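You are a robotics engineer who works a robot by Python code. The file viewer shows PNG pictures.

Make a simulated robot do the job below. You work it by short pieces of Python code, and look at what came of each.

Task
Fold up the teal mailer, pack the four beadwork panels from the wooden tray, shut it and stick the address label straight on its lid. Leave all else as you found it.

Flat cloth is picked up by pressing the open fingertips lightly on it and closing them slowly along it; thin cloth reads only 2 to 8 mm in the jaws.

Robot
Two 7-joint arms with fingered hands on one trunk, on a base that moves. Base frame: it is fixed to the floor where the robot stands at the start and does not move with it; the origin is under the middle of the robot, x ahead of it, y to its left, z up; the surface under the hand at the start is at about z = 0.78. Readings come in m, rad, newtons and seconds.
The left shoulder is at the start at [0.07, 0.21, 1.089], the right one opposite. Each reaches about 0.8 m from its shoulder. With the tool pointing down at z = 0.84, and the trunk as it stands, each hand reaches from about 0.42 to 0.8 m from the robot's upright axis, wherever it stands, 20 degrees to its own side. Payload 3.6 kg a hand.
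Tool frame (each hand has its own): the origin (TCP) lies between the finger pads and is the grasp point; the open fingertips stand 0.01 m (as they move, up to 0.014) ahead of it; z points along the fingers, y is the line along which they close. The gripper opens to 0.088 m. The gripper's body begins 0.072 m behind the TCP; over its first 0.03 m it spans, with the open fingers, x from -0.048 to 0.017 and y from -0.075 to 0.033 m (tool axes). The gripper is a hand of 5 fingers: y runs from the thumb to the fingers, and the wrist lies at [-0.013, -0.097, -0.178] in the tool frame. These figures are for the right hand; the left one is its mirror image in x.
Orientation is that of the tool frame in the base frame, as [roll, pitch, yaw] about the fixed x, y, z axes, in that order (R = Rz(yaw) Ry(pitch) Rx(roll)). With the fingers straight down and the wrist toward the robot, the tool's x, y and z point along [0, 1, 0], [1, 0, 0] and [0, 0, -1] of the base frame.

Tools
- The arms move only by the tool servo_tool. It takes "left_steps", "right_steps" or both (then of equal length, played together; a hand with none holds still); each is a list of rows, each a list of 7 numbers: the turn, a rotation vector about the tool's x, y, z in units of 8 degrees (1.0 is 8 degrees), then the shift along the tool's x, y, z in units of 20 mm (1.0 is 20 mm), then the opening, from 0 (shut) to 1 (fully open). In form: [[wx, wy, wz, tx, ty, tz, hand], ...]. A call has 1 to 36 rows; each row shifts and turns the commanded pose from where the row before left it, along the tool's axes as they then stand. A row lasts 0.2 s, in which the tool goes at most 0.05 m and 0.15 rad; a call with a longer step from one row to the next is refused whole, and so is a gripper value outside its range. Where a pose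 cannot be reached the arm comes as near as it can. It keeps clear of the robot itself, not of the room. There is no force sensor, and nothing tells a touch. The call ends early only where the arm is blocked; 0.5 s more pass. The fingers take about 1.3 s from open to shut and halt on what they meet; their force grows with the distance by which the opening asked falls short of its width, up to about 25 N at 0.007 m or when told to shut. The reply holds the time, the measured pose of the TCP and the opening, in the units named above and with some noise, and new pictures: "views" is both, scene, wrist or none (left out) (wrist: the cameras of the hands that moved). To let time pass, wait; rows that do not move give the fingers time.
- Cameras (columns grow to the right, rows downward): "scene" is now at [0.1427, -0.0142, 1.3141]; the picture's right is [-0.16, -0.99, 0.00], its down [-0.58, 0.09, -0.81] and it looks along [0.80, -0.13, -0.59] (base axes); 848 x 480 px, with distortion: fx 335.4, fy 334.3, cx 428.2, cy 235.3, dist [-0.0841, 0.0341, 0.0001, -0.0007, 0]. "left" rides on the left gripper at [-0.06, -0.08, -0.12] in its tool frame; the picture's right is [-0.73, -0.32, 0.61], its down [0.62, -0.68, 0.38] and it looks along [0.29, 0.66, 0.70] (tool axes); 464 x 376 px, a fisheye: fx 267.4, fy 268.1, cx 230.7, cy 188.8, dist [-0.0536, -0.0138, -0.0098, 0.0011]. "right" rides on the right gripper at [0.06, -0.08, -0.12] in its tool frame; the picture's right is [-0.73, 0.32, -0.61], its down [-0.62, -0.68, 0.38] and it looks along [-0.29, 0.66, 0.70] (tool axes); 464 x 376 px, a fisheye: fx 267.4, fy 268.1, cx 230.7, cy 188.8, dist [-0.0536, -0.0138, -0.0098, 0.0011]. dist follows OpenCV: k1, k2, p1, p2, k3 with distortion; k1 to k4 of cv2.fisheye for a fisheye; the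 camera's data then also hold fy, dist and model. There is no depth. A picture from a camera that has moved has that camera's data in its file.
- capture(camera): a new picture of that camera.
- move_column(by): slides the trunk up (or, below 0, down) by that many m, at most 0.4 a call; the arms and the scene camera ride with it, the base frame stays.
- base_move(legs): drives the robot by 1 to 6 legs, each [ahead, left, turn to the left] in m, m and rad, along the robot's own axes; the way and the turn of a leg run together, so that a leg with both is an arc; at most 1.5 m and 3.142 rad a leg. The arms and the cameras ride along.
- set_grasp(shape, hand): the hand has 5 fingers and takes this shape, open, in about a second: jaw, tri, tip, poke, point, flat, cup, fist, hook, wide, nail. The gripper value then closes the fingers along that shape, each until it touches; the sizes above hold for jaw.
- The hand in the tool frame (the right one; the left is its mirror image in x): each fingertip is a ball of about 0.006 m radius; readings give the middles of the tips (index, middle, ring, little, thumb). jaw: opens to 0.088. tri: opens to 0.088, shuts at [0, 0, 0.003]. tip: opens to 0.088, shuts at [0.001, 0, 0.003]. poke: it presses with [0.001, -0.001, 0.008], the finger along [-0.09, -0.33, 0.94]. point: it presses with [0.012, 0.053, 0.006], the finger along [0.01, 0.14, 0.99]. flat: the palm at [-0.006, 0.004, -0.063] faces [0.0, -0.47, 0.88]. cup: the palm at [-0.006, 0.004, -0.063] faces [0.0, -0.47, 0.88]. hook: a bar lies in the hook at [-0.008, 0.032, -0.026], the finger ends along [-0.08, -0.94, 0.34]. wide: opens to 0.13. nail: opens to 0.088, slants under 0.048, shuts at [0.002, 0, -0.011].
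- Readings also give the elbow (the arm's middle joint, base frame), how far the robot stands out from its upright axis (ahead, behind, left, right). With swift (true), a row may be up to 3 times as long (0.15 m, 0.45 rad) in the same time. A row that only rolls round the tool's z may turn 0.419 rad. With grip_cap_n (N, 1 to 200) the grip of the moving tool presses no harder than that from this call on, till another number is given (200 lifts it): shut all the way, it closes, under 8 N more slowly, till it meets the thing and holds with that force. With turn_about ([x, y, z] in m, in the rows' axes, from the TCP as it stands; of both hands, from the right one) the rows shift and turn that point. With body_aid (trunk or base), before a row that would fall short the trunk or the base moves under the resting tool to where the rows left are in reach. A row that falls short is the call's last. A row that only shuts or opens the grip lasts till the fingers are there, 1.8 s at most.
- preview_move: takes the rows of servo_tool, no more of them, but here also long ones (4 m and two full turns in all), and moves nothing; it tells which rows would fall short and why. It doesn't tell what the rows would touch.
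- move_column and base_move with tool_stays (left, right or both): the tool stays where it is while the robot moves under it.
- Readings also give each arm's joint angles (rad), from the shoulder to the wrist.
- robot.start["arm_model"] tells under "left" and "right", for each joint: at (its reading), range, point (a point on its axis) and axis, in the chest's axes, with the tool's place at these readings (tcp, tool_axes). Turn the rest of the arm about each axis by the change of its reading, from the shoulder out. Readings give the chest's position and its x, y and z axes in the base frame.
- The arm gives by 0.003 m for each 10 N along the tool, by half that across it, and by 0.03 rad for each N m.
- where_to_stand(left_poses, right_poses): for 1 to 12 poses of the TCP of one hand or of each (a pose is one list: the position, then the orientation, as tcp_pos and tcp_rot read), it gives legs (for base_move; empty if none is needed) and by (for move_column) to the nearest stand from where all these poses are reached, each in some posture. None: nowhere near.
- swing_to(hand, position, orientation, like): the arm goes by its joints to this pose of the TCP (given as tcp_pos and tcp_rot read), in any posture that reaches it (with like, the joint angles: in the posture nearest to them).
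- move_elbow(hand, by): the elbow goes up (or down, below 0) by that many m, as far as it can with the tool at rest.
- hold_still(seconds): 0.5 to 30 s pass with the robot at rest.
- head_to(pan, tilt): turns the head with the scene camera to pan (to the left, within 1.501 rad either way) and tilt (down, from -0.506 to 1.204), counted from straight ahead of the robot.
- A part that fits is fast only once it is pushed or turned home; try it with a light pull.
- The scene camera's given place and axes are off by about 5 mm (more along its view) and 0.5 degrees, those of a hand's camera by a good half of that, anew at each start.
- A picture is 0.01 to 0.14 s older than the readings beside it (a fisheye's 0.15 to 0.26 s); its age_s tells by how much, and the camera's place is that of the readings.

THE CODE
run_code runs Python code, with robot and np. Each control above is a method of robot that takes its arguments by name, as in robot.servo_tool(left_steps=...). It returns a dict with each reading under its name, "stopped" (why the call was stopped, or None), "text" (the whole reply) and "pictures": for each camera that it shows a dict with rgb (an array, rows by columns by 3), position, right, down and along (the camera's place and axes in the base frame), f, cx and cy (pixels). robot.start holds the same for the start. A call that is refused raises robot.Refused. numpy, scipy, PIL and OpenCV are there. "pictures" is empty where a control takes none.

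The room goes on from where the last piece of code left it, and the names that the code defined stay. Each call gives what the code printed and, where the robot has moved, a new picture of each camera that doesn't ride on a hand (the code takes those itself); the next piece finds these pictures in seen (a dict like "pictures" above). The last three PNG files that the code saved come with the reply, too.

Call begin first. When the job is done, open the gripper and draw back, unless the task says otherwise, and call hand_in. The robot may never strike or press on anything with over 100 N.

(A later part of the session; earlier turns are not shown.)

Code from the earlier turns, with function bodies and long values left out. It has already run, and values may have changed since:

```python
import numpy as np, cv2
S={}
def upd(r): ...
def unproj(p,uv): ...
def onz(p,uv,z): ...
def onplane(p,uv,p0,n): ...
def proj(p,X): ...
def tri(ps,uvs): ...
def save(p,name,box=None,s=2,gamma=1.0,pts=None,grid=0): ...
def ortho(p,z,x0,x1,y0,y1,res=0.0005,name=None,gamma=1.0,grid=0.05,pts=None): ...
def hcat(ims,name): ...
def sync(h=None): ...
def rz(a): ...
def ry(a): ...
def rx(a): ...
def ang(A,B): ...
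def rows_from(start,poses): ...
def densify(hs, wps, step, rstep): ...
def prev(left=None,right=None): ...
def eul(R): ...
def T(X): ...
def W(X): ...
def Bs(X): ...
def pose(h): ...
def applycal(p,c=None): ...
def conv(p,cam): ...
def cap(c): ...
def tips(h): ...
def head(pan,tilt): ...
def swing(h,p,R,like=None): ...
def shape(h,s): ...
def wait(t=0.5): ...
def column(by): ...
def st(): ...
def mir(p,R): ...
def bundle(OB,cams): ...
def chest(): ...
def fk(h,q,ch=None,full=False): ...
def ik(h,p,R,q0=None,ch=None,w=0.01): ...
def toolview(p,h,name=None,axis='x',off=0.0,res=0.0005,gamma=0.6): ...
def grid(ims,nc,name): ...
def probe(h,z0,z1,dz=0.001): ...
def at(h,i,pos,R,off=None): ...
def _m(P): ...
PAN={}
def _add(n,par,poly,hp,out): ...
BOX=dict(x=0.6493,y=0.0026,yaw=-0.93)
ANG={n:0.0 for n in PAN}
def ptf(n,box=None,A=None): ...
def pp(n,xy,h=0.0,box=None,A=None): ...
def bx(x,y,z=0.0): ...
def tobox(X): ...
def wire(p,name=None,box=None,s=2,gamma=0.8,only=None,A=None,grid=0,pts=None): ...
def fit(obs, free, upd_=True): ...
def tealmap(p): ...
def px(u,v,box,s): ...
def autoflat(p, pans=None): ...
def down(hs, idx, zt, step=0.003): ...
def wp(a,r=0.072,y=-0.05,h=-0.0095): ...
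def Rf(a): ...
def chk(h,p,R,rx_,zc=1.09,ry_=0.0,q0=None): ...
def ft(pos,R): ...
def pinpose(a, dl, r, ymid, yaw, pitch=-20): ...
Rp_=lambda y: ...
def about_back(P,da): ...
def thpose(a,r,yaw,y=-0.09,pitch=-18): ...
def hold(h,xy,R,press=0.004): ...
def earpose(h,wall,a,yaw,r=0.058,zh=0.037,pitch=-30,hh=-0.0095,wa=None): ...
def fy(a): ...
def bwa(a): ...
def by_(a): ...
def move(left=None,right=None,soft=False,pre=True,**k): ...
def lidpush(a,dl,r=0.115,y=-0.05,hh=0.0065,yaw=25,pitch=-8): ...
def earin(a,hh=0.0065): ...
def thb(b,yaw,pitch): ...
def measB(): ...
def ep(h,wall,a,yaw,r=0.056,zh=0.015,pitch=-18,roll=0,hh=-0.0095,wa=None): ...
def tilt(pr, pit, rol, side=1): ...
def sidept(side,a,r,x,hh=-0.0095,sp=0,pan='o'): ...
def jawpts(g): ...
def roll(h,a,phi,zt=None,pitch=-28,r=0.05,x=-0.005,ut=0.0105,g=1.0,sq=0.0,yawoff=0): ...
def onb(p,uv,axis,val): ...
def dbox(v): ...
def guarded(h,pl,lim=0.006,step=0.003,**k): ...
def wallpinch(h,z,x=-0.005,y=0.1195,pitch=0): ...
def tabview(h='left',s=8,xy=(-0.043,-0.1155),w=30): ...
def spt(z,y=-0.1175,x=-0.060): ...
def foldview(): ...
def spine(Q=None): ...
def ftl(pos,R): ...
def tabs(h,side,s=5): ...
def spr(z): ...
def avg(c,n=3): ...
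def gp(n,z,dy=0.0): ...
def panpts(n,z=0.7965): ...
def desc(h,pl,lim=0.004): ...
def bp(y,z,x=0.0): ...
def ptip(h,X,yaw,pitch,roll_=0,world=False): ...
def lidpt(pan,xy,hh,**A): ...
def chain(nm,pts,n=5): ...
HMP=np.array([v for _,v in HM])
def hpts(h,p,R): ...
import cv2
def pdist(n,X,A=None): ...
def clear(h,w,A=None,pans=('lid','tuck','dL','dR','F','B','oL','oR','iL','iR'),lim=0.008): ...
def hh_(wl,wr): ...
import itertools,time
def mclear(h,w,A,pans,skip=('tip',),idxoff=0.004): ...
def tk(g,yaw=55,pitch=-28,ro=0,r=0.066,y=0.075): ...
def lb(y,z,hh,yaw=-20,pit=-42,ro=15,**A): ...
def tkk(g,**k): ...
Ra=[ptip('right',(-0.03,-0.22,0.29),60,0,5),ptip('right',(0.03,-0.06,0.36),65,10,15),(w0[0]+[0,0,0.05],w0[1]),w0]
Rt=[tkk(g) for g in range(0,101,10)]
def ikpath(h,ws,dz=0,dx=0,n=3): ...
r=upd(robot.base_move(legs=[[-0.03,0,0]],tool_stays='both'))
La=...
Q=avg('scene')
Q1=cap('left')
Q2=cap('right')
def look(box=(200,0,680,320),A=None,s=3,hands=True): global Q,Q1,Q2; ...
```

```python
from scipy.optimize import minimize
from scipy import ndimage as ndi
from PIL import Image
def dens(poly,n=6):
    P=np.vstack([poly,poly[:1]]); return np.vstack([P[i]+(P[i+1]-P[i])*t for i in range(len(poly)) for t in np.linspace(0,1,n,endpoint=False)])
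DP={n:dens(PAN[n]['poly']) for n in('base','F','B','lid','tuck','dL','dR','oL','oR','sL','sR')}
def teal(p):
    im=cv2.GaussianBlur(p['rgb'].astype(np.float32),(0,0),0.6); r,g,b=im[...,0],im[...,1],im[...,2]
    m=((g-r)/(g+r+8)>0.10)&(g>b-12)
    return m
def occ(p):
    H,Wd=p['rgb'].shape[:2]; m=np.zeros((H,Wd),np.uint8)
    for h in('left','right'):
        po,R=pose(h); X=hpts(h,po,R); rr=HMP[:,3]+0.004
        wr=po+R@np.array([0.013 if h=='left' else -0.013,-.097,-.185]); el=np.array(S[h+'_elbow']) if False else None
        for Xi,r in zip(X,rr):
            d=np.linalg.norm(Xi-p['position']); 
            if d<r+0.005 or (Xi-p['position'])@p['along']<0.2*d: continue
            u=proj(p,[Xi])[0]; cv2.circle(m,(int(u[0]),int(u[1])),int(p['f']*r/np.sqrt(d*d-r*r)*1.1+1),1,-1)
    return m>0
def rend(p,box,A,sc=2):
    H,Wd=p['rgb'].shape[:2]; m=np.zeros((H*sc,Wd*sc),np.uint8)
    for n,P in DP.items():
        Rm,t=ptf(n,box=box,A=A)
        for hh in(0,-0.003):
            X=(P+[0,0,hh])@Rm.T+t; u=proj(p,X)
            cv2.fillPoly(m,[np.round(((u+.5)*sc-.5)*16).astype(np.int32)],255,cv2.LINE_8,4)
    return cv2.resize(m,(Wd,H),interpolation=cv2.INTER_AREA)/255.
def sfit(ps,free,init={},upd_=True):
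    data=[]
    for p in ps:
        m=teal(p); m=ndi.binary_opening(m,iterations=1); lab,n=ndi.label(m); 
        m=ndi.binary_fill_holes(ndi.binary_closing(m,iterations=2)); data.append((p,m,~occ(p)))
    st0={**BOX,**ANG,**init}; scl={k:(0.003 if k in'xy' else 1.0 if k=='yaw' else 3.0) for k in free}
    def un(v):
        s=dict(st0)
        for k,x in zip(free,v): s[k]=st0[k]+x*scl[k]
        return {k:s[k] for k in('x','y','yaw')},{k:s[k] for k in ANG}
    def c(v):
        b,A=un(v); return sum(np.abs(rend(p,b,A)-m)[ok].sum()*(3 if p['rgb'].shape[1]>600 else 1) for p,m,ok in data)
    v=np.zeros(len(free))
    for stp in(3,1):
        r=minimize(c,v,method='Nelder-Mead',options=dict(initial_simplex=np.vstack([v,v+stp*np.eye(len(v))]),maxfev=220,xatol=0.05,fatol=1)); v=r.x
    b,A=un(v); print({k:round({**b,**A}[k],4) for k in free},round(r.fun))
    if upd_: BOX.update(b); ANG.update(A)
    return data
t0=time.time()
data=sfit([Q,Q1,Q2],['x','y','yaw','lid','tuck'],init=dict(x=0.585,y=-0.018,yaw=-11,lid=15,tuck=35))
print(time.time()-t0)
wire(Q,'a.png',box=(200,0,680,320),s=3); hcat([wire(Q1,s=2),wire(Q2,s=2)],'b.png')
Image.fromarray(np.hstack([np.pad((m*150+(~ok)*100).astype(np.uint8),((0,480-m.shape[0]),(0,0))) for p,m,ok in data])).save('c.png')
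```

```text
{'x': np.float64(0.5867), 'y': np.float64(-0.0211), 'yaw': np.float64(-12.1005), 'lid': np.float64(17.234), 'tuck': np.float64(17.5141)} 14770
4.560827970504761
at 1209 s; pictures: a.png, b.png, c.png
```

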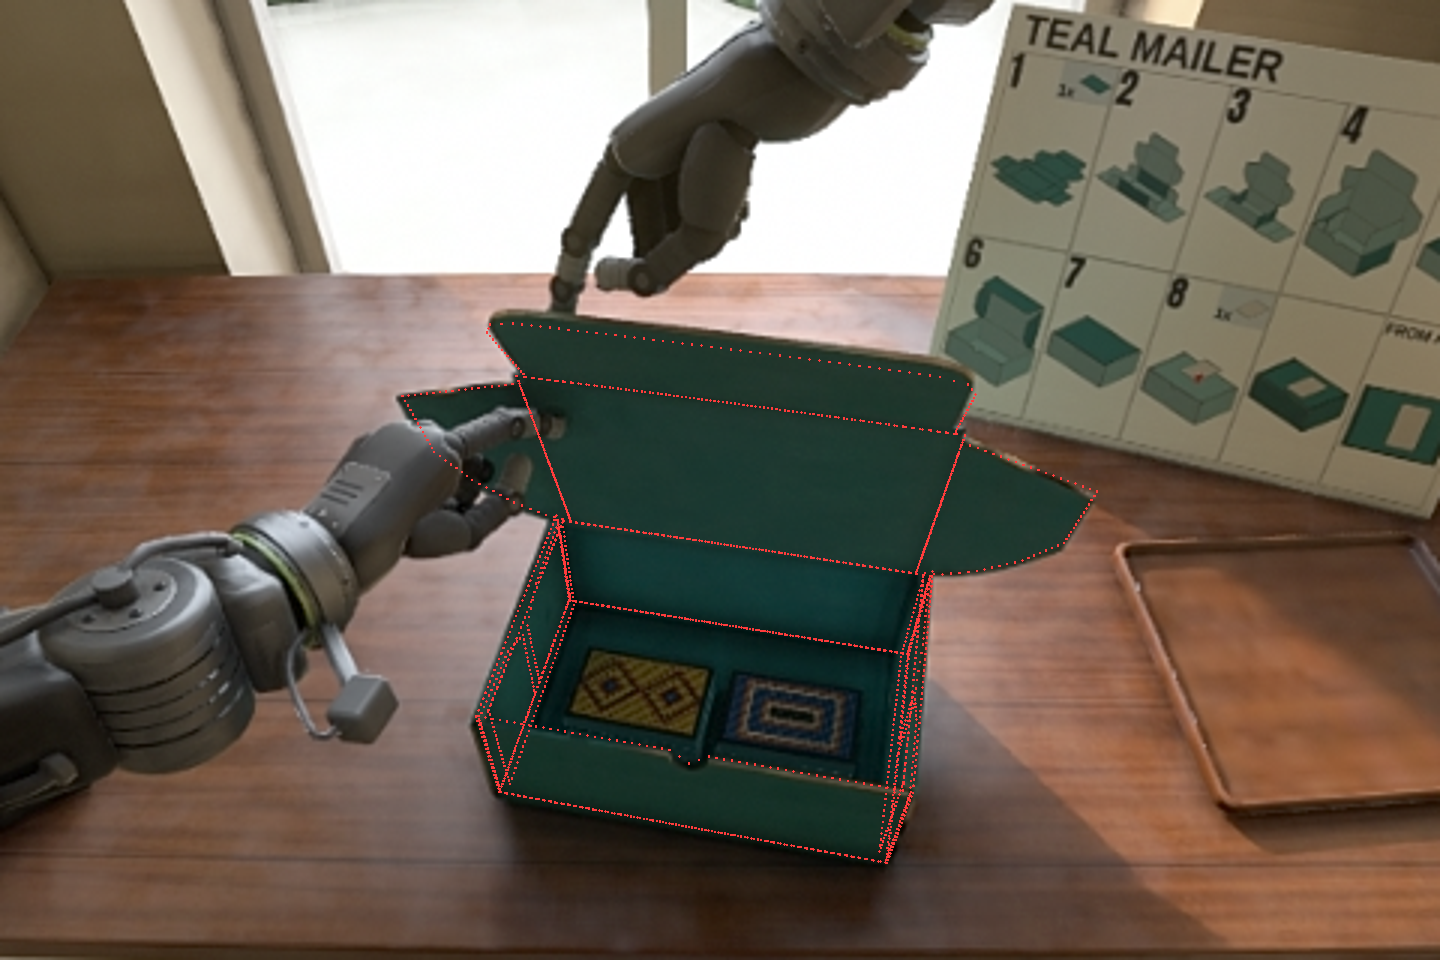

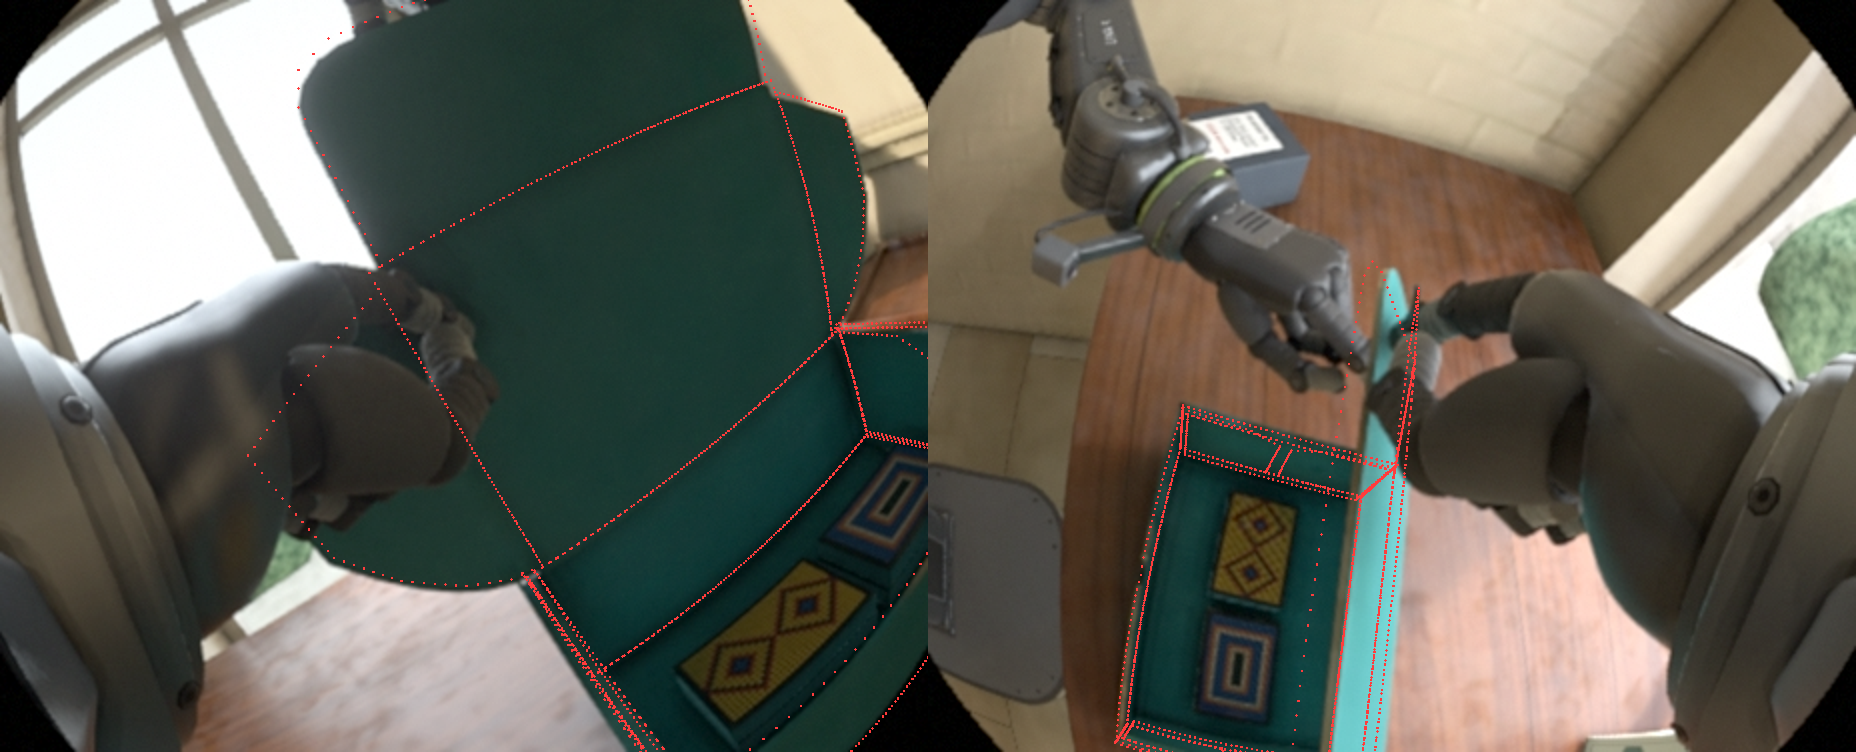

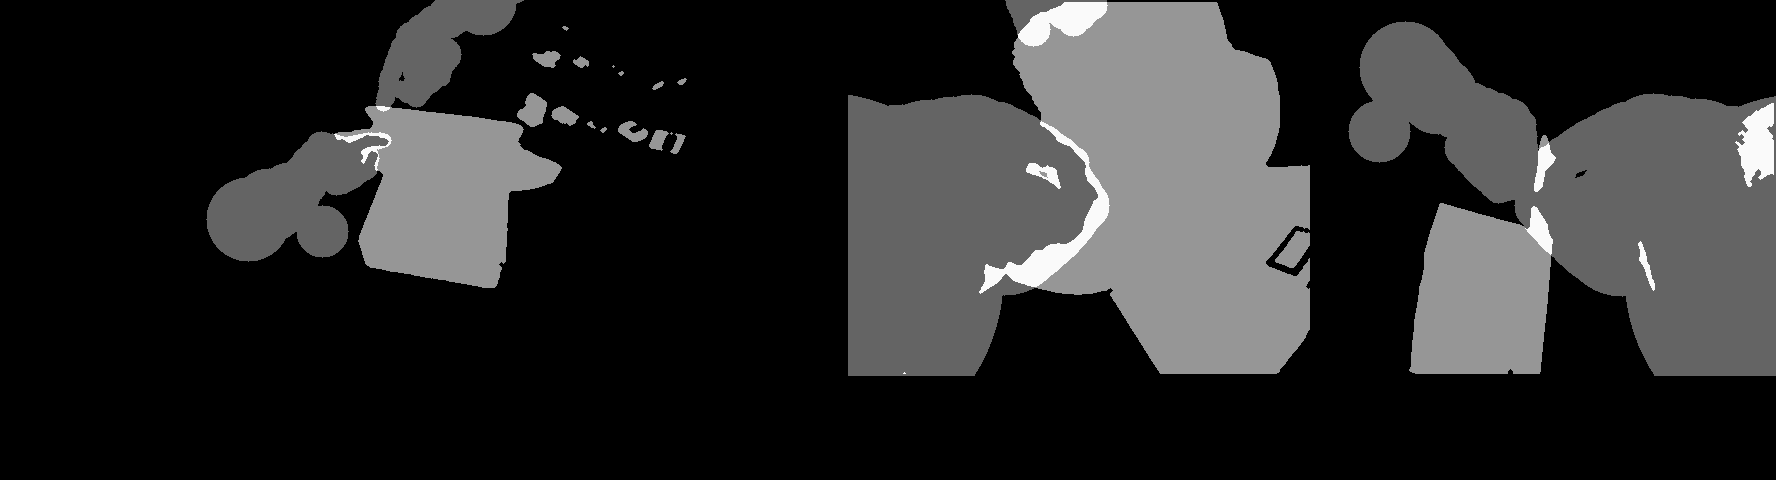

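```python
def loc(pan,X,**A):
    Rm,t=ptf(pan,A=A); return np.round((np.array(X)-t)@Rm,4)
print('backstop',loc('lid',tips('left')[0]),'pusher',loc('tuck',tips('right')[0]),loc('tuck',tips('right')[0],tuck=14))
ANG['tuck']=15
def lb2(d,y,hh=0.006,yaw=-12,pit=-42,ro=15,**A): return ptip('left',lidpt('lid',(.3225-d,y),hh,**A),yaw,pit,ro,world=True)
for d,y,yaw,pit,ro in[(0.016,.1,-12,-42,15),(0.016,.1,-20,-42,15),(0.016,.1,-20,-50,15),(0.02,.1,-20,-50,25),(0.028,.1,-20,-50,25),(0.03,.1,-20,-45,25)]:
    w=lb2(d,y,0.006,yaw,pit,ro); print(d,y,yaw,pit,ro,np.round(ik('left',*w)[0],2))
    for g in(15,45,60,75,90): print('   ',g,{k:float(v) for k,v in clear('left',w,{'tuck':g},lim=0.004).items() if k!='lid:tip'})
for g in(15,30,45,60,75,90):
    w=tk(g,70,5-g*0.25,10,r=0.068-g*0.0001,y=0.085); print(g,clear('right',w,{'tuck':g},lim=0.005),hh_(lb2(.016,.1),w),np.round(ik('right',*w)[0],2))
```

```text
backstop [0.2919 0.0972 0.0078] pusher [ 0.3876  0.0769 -0.0106] [ 0.3881  0.0769 -0.0066]
0.016 0.1 -12 -42 15 [ 1.05  1.12 -1.37  2.22 -0.13 -0.47  1.61]
    15 {}
    45 {}
    60 {'tuck:idx': 0.0}
    75 {'tuck:idx': -3.9}
    90 {'tuck:idx': -6.6, 'tuck:th': 1.1}
0.016 0.1 -20 -42 15 [ 1.12  1.15 -1.43  2.13 -0.1  -0.23  1.61]
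    15 {'lid:idx': 3.8}
    45 {'lid:idx': 3.8}
    60 {'lid:idx': 3.8, 'tuck:idx': 1.9}
    75 {'lid:idx': 3.8, 'tuck:idx': -1.3}
    90 {'lid:idx': 3.8, 'tuck:idx': -4.2, 'tuck:th': 3.6}
0.016 0.1 -20 -50 15 [ 0.7   1.07 -1.03  2.09 -0.39 -0.15  1.68]
    15 {}
    45 {}
    60 {}
    75 {'tuck:idx': 1.0}
    90 {'tuck:idx': -2.7}
0.02 0.1 -20 -50 25 [ 0.67  1.03 -0.97  1.96 -0.15  0.1   1.53]
    15 {'lid:idx': 3.9}
    45 {'lid:idx': 3.9}
    60 {'lid:idx': 3.9}
    75 {'lid:idx': 3.9}
    90 {'lid:idx': 3.9, 'tuck:idx': 3.3}
0.028 0.1 -20 -50 25 [ 0.65  1.01 -0.96  1.93 -0.15  0.11  1.51]
    15 {'lid:idx': 3.9}
    45 {'lid:idx': 3.9}
    60 {'lid:idx': 3.9}
    75 {'lid:idx': 3.9}
    90 {'lid:idx': 3.9}
0.03 0.1 -20 -45 25 [ 0.85  1.08 -1.17  1.96 -0.15  0.06  1.63]
    15 {'lid:idx': 3.6}
    45 {'lid:idx': 3.6}
    60 {'lid:idx': 3.6}
    75 {'lid:idx': 3.6}
    90 {'lid:idx': 3.6}
15 {'tuck:tip': np.float64(-1.4), 'tuck:idx': np.float64(2.9), 'tuck:th': np.float64(3.2)} 50.6 [ 2.13  0.47 -1.94  1.65  2.21 -0.82  0.03]
30 {'tuck:tip': np.float64(-1.3), 'tuck:idx': np.float64(3.9), 'tuck:th': np.float64(2.1)} 41.1 [ 2.13  0.52 -1.97  1.77  2.15 -0.69  0.09]
45 {'tuck:tip': np.float64(-1.2), 'tuck:idx': np.float64(4.6), 'tuck:th': np.float64(2.0)} 32.9 [ 2.13  0.55 -2.02  1.87  2.07 -0.55  0.14]
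60 {'tuck:tip': np.float64(-1.0), 'tuck:th': np.float64(2.6)} 27.7 [ 2.14  0.57 -2.1   1.95  2.   -0.4   0.18]
75 {'tuck:fg': np.float64(4.2), 'tuck:tip': np.float64(-0.7), 'tuck:th': np.float64(3.7)} 26.5 [ 2.22  0.51 -2.28  1.99  2.13 -0.17  0.06]
90 {'tuck:fg': np.float64(-7.5), 'tuck:tip': np.float64(-0.4), 'tuck:idx': np.float64(4.8), 'tuck:th': np.float64(4.6)} 22.7 [ 1.81  0.69 -1.87  2.01  1.48 -0.4   0.43]
at 1209 s; pictures: none, as the robot has not moved
```

```python
move(left=[lb2(0.015,0.097,0.007,-12,-42,15)],step=0.004)
def tk2(g,r=None,y=0.088): return tk(g,72,5-g*0.15,12,r=(0.068-g*0.00015 if r is None else r),y=y)
move(right=[tk2(g) for g in range(20,51,5)],step=0.004)
def refit(free,init={},box=(200,0,680,320),cams=3):
    global Q,Q1,Q2
    Q=avg('scene',2); Q1=cap('left'); Q2=cap('right')
    sfit([Q,Q1,Q2][:cams],free,init); wire(Q,'a.png',box=box,s=3); hcat([wire(Q1,s=2),wire(Q2,s=2)],'b.png')
def teal(p):
    im=cv2.GaussianBlur(p['rgb'].astype(np.float32),(0,0),0.6); r,g,b=im[...,0],im[...,1],im[...,2]
    return ((g-r)/(g+r+8)>0.10)&(g>b*0.88)
refit(['x','y','yaw','lid','tuck'],dict(tuck=40,lid=22))
print('backstop',loc('lid',tips('left')[0]),'pusher',loc('tuck',tips('right')[0]))
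```

```text
left t=1210.0 [0.6046 0.0917 0.9597] err mm [-0.1 -0.9 -0.9] deg [-0.   0.1  0.1] w 0.0001
right t=1213.8 [0.5661 0.0182 1.0424] err mm [0.9 0.4 1.2] deg [-0.1 -0.1 -0.1] w 0.0806
{'x': np.float64(0.5976), 'y': np.float64(-0.0251), 'yaw': np.float64(-16.4355), 'lid': np.float64(24.9076), 'tuck': np.float64(39.2446)} 15545
backstop [0.3149 0.0967 0.0074] pusher [ 0.3863  0.0856 -0.0148]
at 1214 s; pictures: scene, a.png, b.png
```

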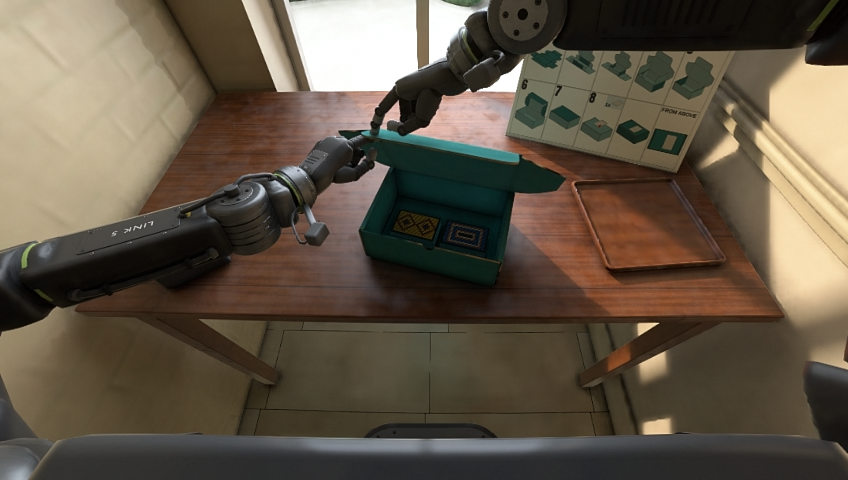

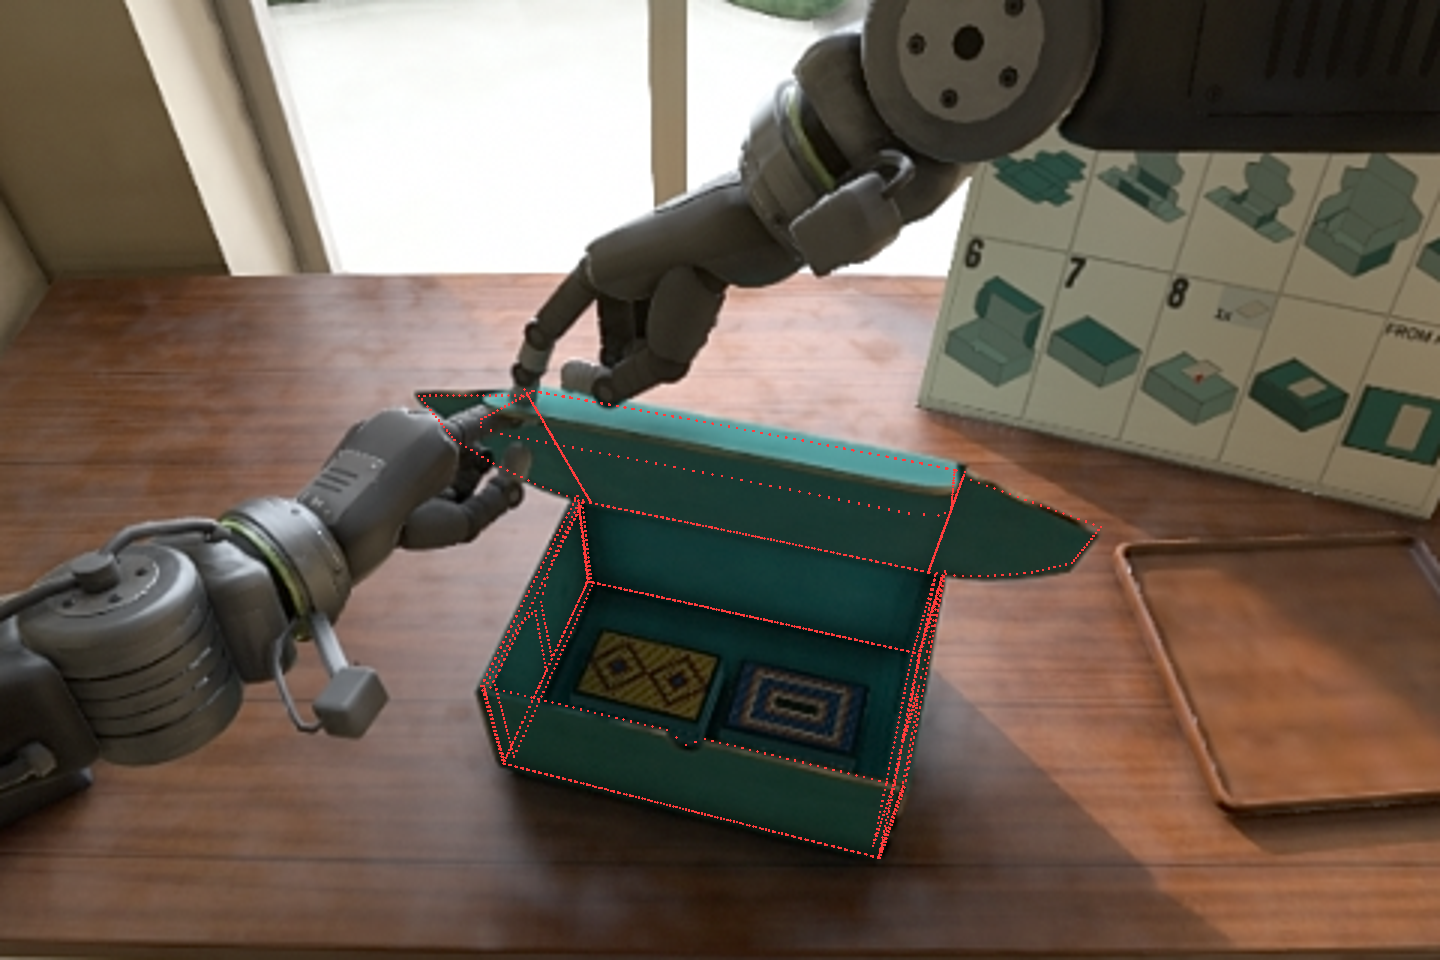

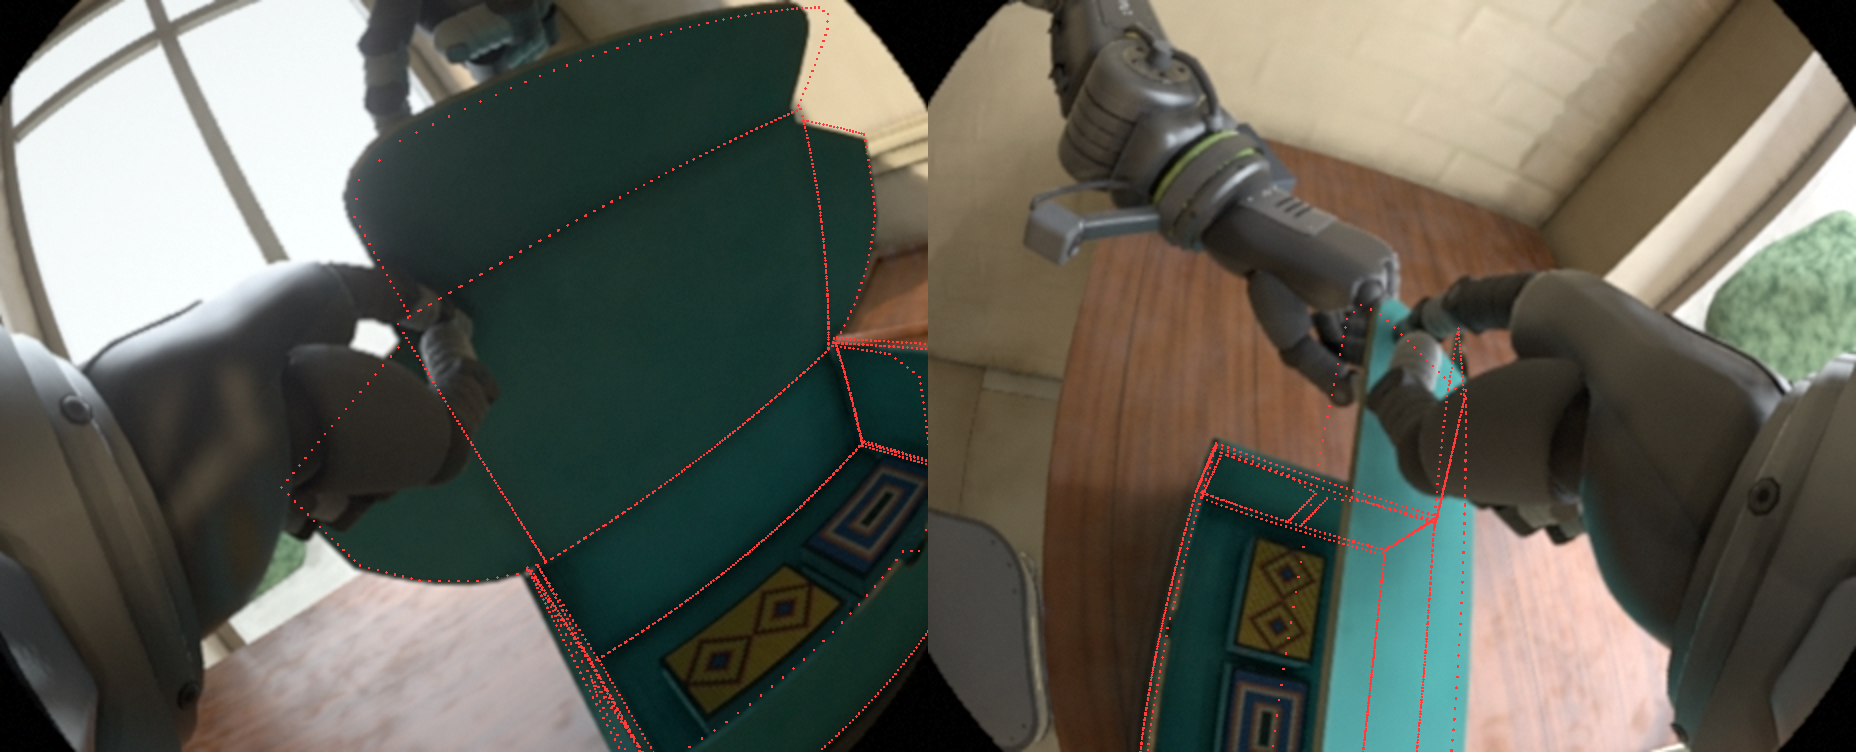

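```python
ANG['tuck']=33
print(S['right_joint angles'],S['left_joint angles'])
for g in(50,65,80,100):
    res=[]
    for yaw,pit,ro in itertools.product((35,50,65,80),(-20,-10,0,10,20),(-30,-15,0,15)):
        w=tk(g,yaw,pit,ro,r=0.06,y=0.08)
        c=mclear('right',w,{'tuck':g},('tuck','lid'))
        if c>0.006: res.append((c,yaw,pit,ro,w))
    print('g',g,len(res)); out=[]
    for r in res:
        q,e=ik('right',*r[-1])
        if e<0.002 and q[5]<-0.5 and q[3]<2.35: out.append((r[1:4],round(r[0]*1000),round(q[4],1),round(q[5],2)))
    print(out)
for g,d in[(45,.012),(60,.02),(75,.032),(90,.042),(100,.05)]:
    w=lb2(d,.1,0.006,-8,-42,15); print(g,d,np.round(ik('left',*w)[0],2),{k:float(v) for k,v in clear('left',w,{'tuck':g},lim=0.005).items() if k!='lid:tip'})
```

```text
64(2.2), np.float64(-0.89)), ((50, 20, 15), 10, np.float64(2.3), np.float64(-0.81)), ((65, -10, -30), 8, np.float64(0.8), np.float64(-1.25)), ((65, -10, -15), 8, np.float64(0.9), np.float64(-1.02)), ((65, -10, 0), 7, np.float64(1.1), np.float64(-0.77)), ((65, 0, -30), 9, np.float64(1.1), np.float64(-1.1)), ((65, 0, -15), 10, np.float64(1.3), np.float64(-0.88)), ((65, 0, 0), 10, np.float64(1.6), np.float64(-0.61)), ((65, 10, -30), 9, np.float64(1.5), np.float64(-0.93)), ((65, 10, -15), 10, np.float64(1.8), np.float64(-0.75)), ((65, 10, 0), 10, np.float64(2.0), np.float64(-0.69)), ((65, 10, 15), 10, np.float64(2.2), np.float64(-0.72)), ((65, 20, -30), 9, np.float64(1.8), np.float64(-0.94)), ((65, 20, -15), 10, np.float64(2.0), np.float64(-0.93)), ((65, 20, 0), 10, np.float64(2.2), np.float64(-0.94)), ((65, 20, 15), 10, np.float64(2.3), np.float64(-0.95)), ((80, 0, -30), 9, np.float64(1.1), np.float64(-0.94)), ((80, 0, -15), 10, np.float64(1.4), np.float64(-0.67)), ((80, 0, 0), 10, np.float64(1.9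), np.float64(-0.57)), ((80, 0, 15), 10, np.float64(2.2), np.float64(-0.71)), ((80, 10, -30), 9, np.float64(1.4), np.float64(-0.84)), ((80, 10, -15), 10, np.float64(1.8), np.float64(-0.71)), ((80, 10, 0), 10, np.float64(2.1), np.float64(-0.79)), ((80, 10, 15), 10, np.float64(2.3), np.float64(-0.9)), ((80, 20, -30), 9, np.float64(1.7), np.float64(-0.86)), ((80, 20, -15), 10, np.float64(2.0), np.float64(-0.92)), ((80, 20, 0), 10, np.float64(2.2), np.float64(-1.01)), ((80, 20, 15), 10, np.float64(2.3), np.float64(-1.1))]
g 80 62
[((35, -20, -30), 9, np.float64(1.1), np.float64(-1.4)), ((35, -20, -15), 9, np.float64(0.9), np.float64(-1.4)), ((35, -20, 0), 9, np.float64(0.6), np.float64(-1.4)), ((35, -10, -30), 9, np.float64(1.3), np.float64(-1.33)), ((35, -10, -15), 10, np.float64(1.1), np.float64(-1.33)), ((35, -10, 0), 10, np.float64(0.9), np.float64(-1.28)), ((35, 0, -30), 10, np.float64(1.6), np.float64(-1.09)), ((35, 0, -15), 10, np.float64(1.4), np.float64(-1.06)), ((35, 0, 0), 10, np.float64(1.3), np.float64(-1.04)), ((35, 0, 15), 9, np.float64(1.2), np.float64(-0.97)), ((35, 10, -30), 10, np.float64(1.9), np.float64(-0.99)), ((35, 10, -15), 10, np.float64(1.9), np.float64(-0.8)), ((35, 20, -30), 10, np.float64(2.1), np.float64(-1.12)), ((35, 20, -15), 10, np.float64(2.1), np.float64(-0.98)), ((35, 20, 0), 10, np.float64(2.2), np.float64(-0.81)), ((35, 20, 15), 10, np.float64(2.3), np.float64(-0.62)), ((50, -20, -30), 9, np.float64(0.8), np.float64(-1.4)), ((50, -20, -15), 9, np.float64(0.6), np.float64(-1.4)), ((50, -20, 0), 7, np.float64(0.6), np.float64(-1.17)), ((50, -10, -30), 9, np.float64(0.9), np.float64(-1.39)), ((50, -10, -15), 10, np.float64(0.9), np.float64(-1.25)), ((50, -10, 0), 10, np.float64(0.9), np.float64(-1.07)), ((50, 0, -30), 10, np.float64(1.3),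 np.float64(-1.17)), ((50, 0, -15), 10, np.float64(1.3), np.float64(-1.05)), ((50, 0, 0), 10, np.float64(1.3), np.float64(-0.89)), ((50, 10, -30), 10, np.float64(1.6), np.float64(-0.97)), ((50, 10, -15), 10, np.float64(1.7), np.float64(-0.81)), ((50, 10, 0), 10, np.float64(1.9), np.float64(-0.59)), ((50, 20, -30), 10, np.float64(1.9), np.float64(-1.01)), ((50, 20, -15), 10, np.float64(2.0), np.float64(-0.92)), ((50, 20, 0), 10, np.float64(2.1), np.float64(-0.85)), ((50, 20, 15), 10, np.float64(2.3), np.float64(-0.77)), ((65, -20, -30), 8, np.float64(0.4), np.float64(-1.38)), ((65, -20, -15), 6, np.float64(0.5), np.float64(-1.11)), ((65, -10, -30), 9, np.float64(0.7), np.float64(-1.28)), ((65, -10, -15), 10, np.float64(0.9), np.float64(-1.04)), ((65, -10, 0), 9, np.float64(1.1), np.float64(-0.79)), ((65, 0, -30), 10, np.float64(1.1), np.float64(-1.13)), ((65, 0, -15), 10, np.float64(1.2), np.float64(-0.91)), ((65, 0, 0), 10, np.float64(1.5), np.float64(-0.65)), ((65, 10, -30), 10, np.float64(1.4), np.float64(-0.95)), ((65, 10, -15), 10, np.float64(1.7), np.float64(-0.75)), ((65, 10, 0), 10, np.float64(2.0), np.float64(-0.65)), ((65, 20, -30), 10, np.float64(1.8), np.float64(-0.92)), ((65, 20, -15), 10, np.float64(2.0), np.float64(-0.89)), ((65, 20, 0), 10, np.float64(2.1), np.float64(-0.9)), ((65, 20, 15), 10, np.float64(2.3), np.float64(-0.91)), ((80, -10, -30), 8, np.float64(0.7), np.float64(-1.03)), ((80, -10, -15), 9, np.float64(1.0), np.float64(-0.76)), ((80, 0, -30), 10, np.float64(1.0), np.float64(-0.96)), ((80, 0, -15), 10, np.float64(1.4), np.float64(-0.69)), ((80, 0, 0), 10, np.float64(1.9), np.float64(-0.53)), ((80, 10, -30), 10, np.float64(1.3), np.float64(-0.86)), ((80, 10, -15), 10, np.float64(1.8), np.float64(-0.69)), ((80, 10, 0), 10, np.float64(2.0), np.float64(-0.76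)), ((80, 20, -30), 10, np.float64(1.7), np.float64(-0.85)), ((80, 20, -15), 10, np.float64(2.0), np.float64(-0.88)), ((80, 20, 0), 10, np.float64(2.1), np.float64(-0.97)), ((80, 20, 15), 7, np.float64(2.3), np.float64(-1.07))]
g 100 49
[((35, -20, -30), 10, np.float64(1.1), np.float64(-1.4)), ((35, -20, -15), 10, np.float64(0.8), np.float64(-1.4)), ((35, -20, 0), 10, np.float64(0.5), np.float64(-1.4)), ((35, -10, -30), 10, np.float64(1.2), np.float64(-1.37)), ((35, -10, -15), 10, np.float64(1.0), np.float64(-1.37)), ((35, -10, 0), 10, np.float64(0.8), np.float64(-1.29)), ((35, 0, -30), 10, np.float64(1.5), np.float64(-1.13)), ((35, 0, -15), 10, np.float64(1.3), np.float64(-1.11)), ((35, 0, 0), 10, np.float64(1.2), np.float64(-1.07)), ((35, 10, -30), 10, np.float64(1.8), np.float64(-0.98)), ((35, 10, -15), 10, np.float64(1.8), np.float64(-0.8)), ((35, 10, 15), 9, np.float64(1.6), np.float64(-0.65)), ((35, 20, -30), 10, np.float64(2.0), np.float64(-1.08)), ((35, 20, -15), 10, np.float64(2.1), np.float64(-0.94)), ((35, 20, 0), 9, np.float64(2.2), np.float64(-0.77)), ((35, 20, 15), 9, np.float64(2.3), np.float64(-0.57)), ((50, -20, -30), 10, np.float64(0.7), np.float64(-1.4)), ((50, -20, -15), 10, np.float64(0.5), np.float64(-1.4)), ((50, -10, -30), 10, np.float64(0.9), np.float64(-1.4)), ((50, -10, -15), 10, np.float64(0.8), np.float64(-1.27)), ((50, -10, 0), 6, np.float64(0.8), np.float64(-1.07)), ((50, 0, -30), 10, np.float64(1.2), np.float64(-1.21)), ((50, 0, -15), 10, np.float64(1.2), np.float64(-1.08)), ((50, 0, 0), 9, np.float64(1.2), np.float64(-0.91)), ((50, 10, -30), 10, np.float64(1.5), np.float64(-0.99)), ((50, 10, -15), 10, np.float64(1.6), np.float64(-0.83)), ((50, 10, 0), 10, np.float64(1.8), np.float64(-0.59)), ((50, 20, -30), 10, np.float64(1.9), np.float64(-0.98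)), ((50, 20, -15), 10, np.float64(2.0), np.float64(-0.89)), ((50, 20, 0), 9, np.float64(2.1), np.float64(-0.8)), ((65, -20, -30), 10, np.float64(0.4), np.float64(-1.37)), ((65, -20, -15), 7, np.float64(0.5), np.float64(-1.09)), ((65, -10, -30), 10, np.float64(0.7), np.float64(-1.28)), ((65, -10, -15), 10, np.float64(0.8), np.float64(-1.05)), ((65, 0, -30), 10, np.float64(1.0), np.float64(-1.15)), ((65, 0, -15), 10, np.float64(1.1), np.float64(-0.93)), ((65, 10, -30), 10, np.float64(1.3), np.float64(-0.98)), ((65, 10, -15), 10, np.float64(1.6), np.float64(-0.77)), ((65, 20, -30), 10, np.float64(1.7), np.float64(-0.9)), ((65, 20, -15), 10, np.float64(1.9), np.float64(-0.85)), ((65, 20, 0), 6, np.float64(2.1), np.float64(-0.86)), ((80, -10, -30), 10, np.float64(0.6), np.float64(-1.02)), ((80, 0, -30), 10, np.float64(0.9), np.float64(-0.97)), ((80, 0, -15), 9, np.float64(1.3), np.float64(-0.71)), ((80, 10, -30), 10, np.float64(1.3), np.float64(-0.88)), ((80, 10, -15), 10, np.float64(1.7), np.float64(-0.67)), ((80, 20, -30), 10, np.float64(1.6), np.float64(-0.83)), ((80, 20, -15), 10, np.float64(1.9), np.float64(-0.84))]
45 0.012 [ 1.03  1.11 -1.36  2.22 -0.15 -0.47  1.61] {'lid:idx': 3.7, 'tuck:idx': -1.2}
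60 0.02 [ 1.01  1.1  -1.36  2.19 -0.17 -0.46  1.62] {'lid:idx': 3.7, 'tuck:idx': -1.4}
75 0.032 [ 0.97  1.07 -1.35  2.16 -0.21 -0.45  1.64] {'lid:idx': 3.7, 'tuck:idx': 1.0}
90 0.042 [ 0.95  1.05 -1.34  2.13 -0.24 -0.43  1.65] {'lid:idx': 3.7, 'tuck:idx': 2.3}
100 0.05 [ 0.93  1.04 -1.33  2.1  -0.27 -0.42  1.66] {'lid:idx': 3.7, 'tuck:idx': 2.7}
at 1214 s; pictures: none, as the robot has not moved
```

```python
def tk3(g,y=0.085):
    return tk(g,np.interp(g,[33,65,100],[74,66,60]),np.interp(g,[33,65,100],[0,10,8]),np.interp(g,[33,65,100],[8,-12,-20]),r=np.interp(g,[33,65,100],[.065,.060,.056]),y=y)
def lb3(g): return lb2(np.interp(g,[33,45,60,75,90,100],[.009,.014,.024,.034,.044,.05]),.098,0.007,-8,-42,15)
gs=np.arange(38,66,4.5)
for g in gs: print(g,{k:float(v) for k,v in clear('right',tk3(g),{'tuck':g},lim=0.004).items()},hh_(lb3(g),tk3(g)))
move(left=[lb3(g) for g in gs],right=[tk3(g) for g in gs],step=0.004,rstep=0.05)
def tuckfrom(h='right'):
    gs=np.arange(0,130,0.5); e=[abs(loc('tuck',tips(h)[0],tuck=g)[2]+0.009) for g in gs]; return gs[np.argmin(e)]
ANG['tuck']=63; refit(['x','y','yaw','lid']); print(tuckfrom())
print('backstop',loc('lid',tips('left')[0]),'pusher',loc('tuck',tips('right')[0]))
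```

```text
38.0 {'tuck:tip': -1.3} 26.1
42.5 {'tuck:tip': -1.3} 24.8
47.0 {'tuck:tip': -1.2} 24.1
51.5 {'tuck:tip': -1.2} 23.8
56.0 {'tuck:tip': -1.2} 23.7
60.5 {'tuck:tip': -1.2} 23.7
65.0 {'tuck:tip': -1.2} 23.8
left t=1217.6 [0.6112 0.0882 0.9404] err mm [ 0.3 -1.  -1. ] deg [-0.1  0.1 -0.2] w 0.0804
right t=1217.6 [0.5467 0.0244 1.029 ] err mm [-1.4  1.4  2.3] deg [ 0.4 -0.3  0.1] w 0.0806
{'x': np.float64(0.5992), 'y': np.float64(-0.0284), 'yaw': np.float64(-18.3089), 'lid': np.float64(27.6954)} 17318
56.5
backstop [0.2945 0.0984 0.0081] pusher [ 0.3837  0.0839 -0.0161]
at 1218 s; pictures: scene, a.png, b.png
```

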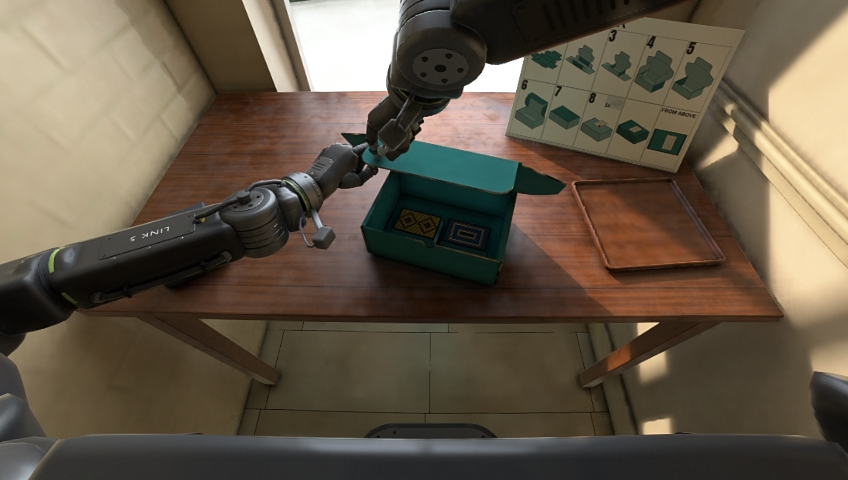

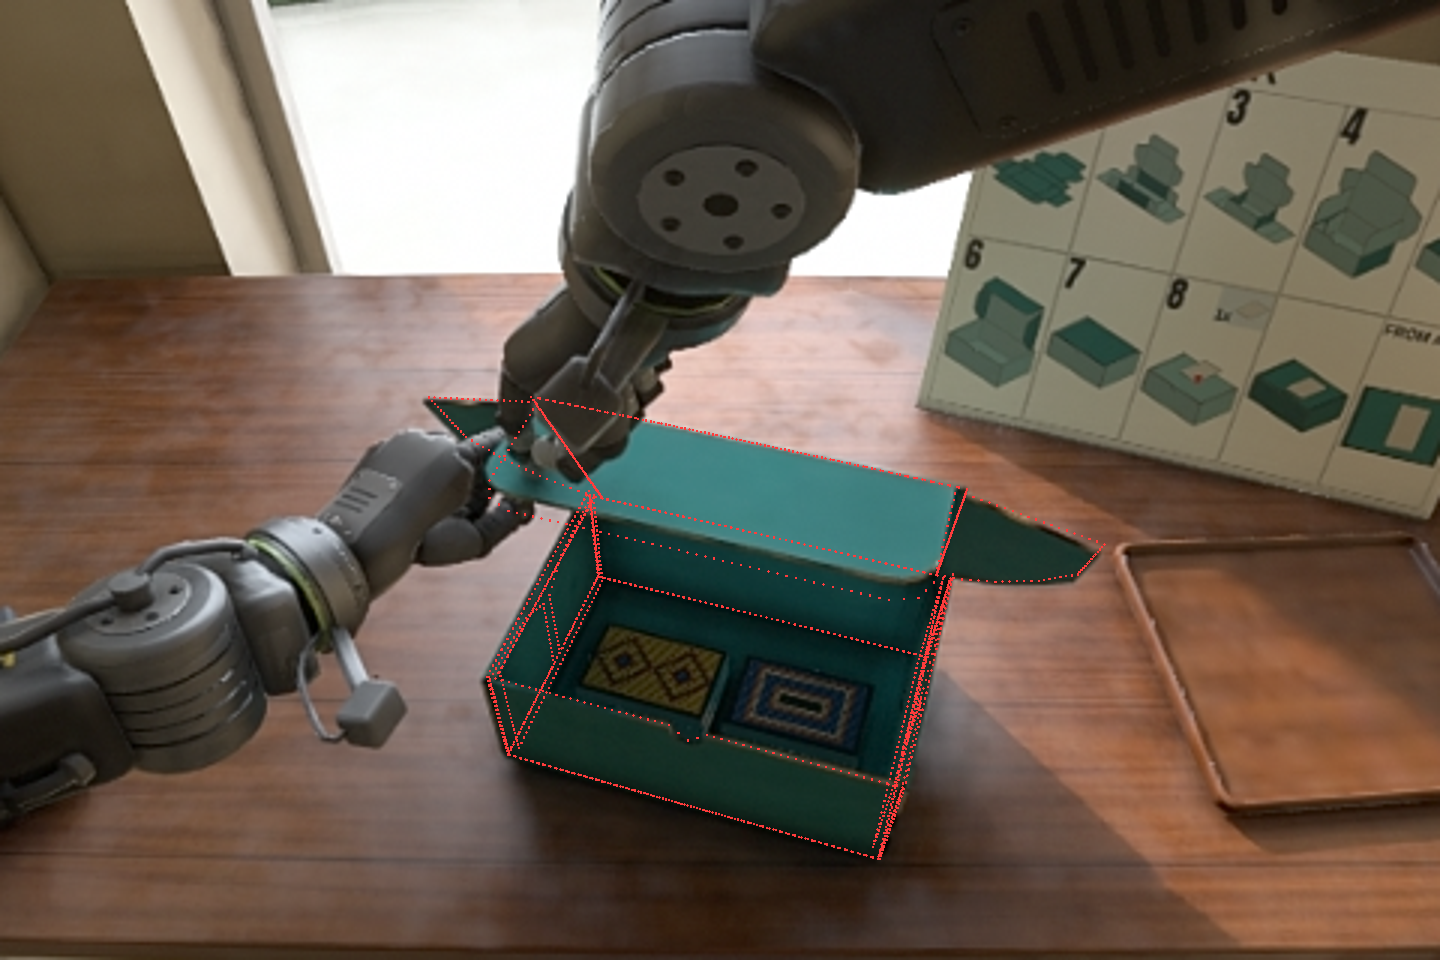

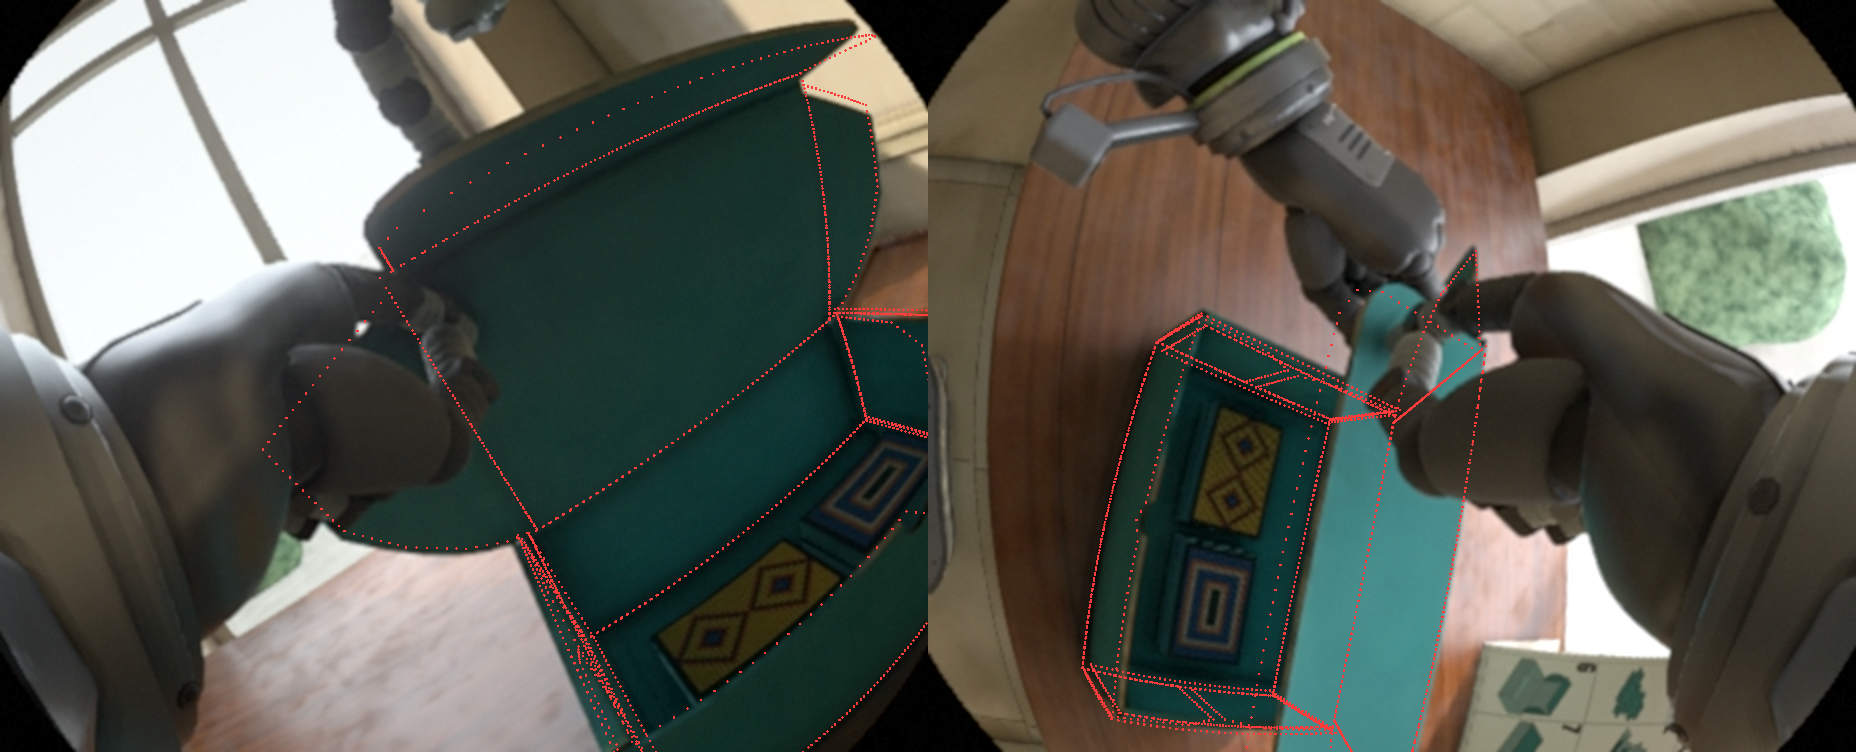

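```python
def tk3(g,y=0.083):
    return tk(g,np.interp(g,[55,65,100],[68,66,60]),np.interp(g,[55,65,100],[10,10,8]),np.interp(g,[55,65,100],[-12,-14,-22]),r=np.interp(g,[55,65,100],[.061,.059,.055]),y=y)
def lb3(g): return lb2(np.interp(g,[55,62,75,90,100],[.028,.028,.034,.044,.05]),.098,0.008,-6,-42,15)
gs=np.arange(61,104,4.5)
for g in gs[::3]: print(g,{k:float(v) for k,v in clear('right',tk3(g),{'tuck':g},lim=0.004).items()},{k:float(v) for k,v in clear('left',lb3(g),{'tuck':g},lim=0.004).items()},hh_(lb3(g),tk3(g)))
move(left=[lb3(g) for g in gs],right=[tk3(g) for g in gs],step=0.004,rstep=0.05)
ANG['tuck']=97; refit(['x','y','yaw','lid']); print(tuckfrom())
print('backstop',loc('lid',tips('left')[0]),'pusher',loc('tuck',tips('right')[0]))
```

```text
61.0 {'tuck:tip': -1.2} {'lid:tip': 2.0, 'tuck:idx': 0.2} 24.2
74.5 {'tuck:tip': -1.0} {'lid:tip': 2.0, 'tuck:idx': -1.2} 23.8
88.0 {'tuck:tip': -0.8} {'lid:tip': 2.0, 'tuck:idx': -1.2} 24.2
101.5 {'tuck:tip': -0.6} {'lid:tip': 2.0, 'tuck:idx': -1.4} 23.5
left t=1222.2 [0.6186 0.0809 0.917 ] err mm [-1.1 -2.1 -0.8] deg [-0.1  0.2 -0.3] w 0.0804
right t=1222.2 [0.5489 0.0228 0.9876] err mm [-2.   1.8  1.1] deg [ 0.2 -0.1  0.4] w 0.0806
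{'x': np.float64(0.6056), 'y': np.float64(-0.0334), 'yaw': np.float64(-19.5671), 'lid': np.float64(31.5593)} 16878
91.0
backstop [0.2769 0.0973 0.0111] pusher [ 0.3757  0.0839 -0.0146]
at 1222 s; pictures: scene, a.png, b.png
```

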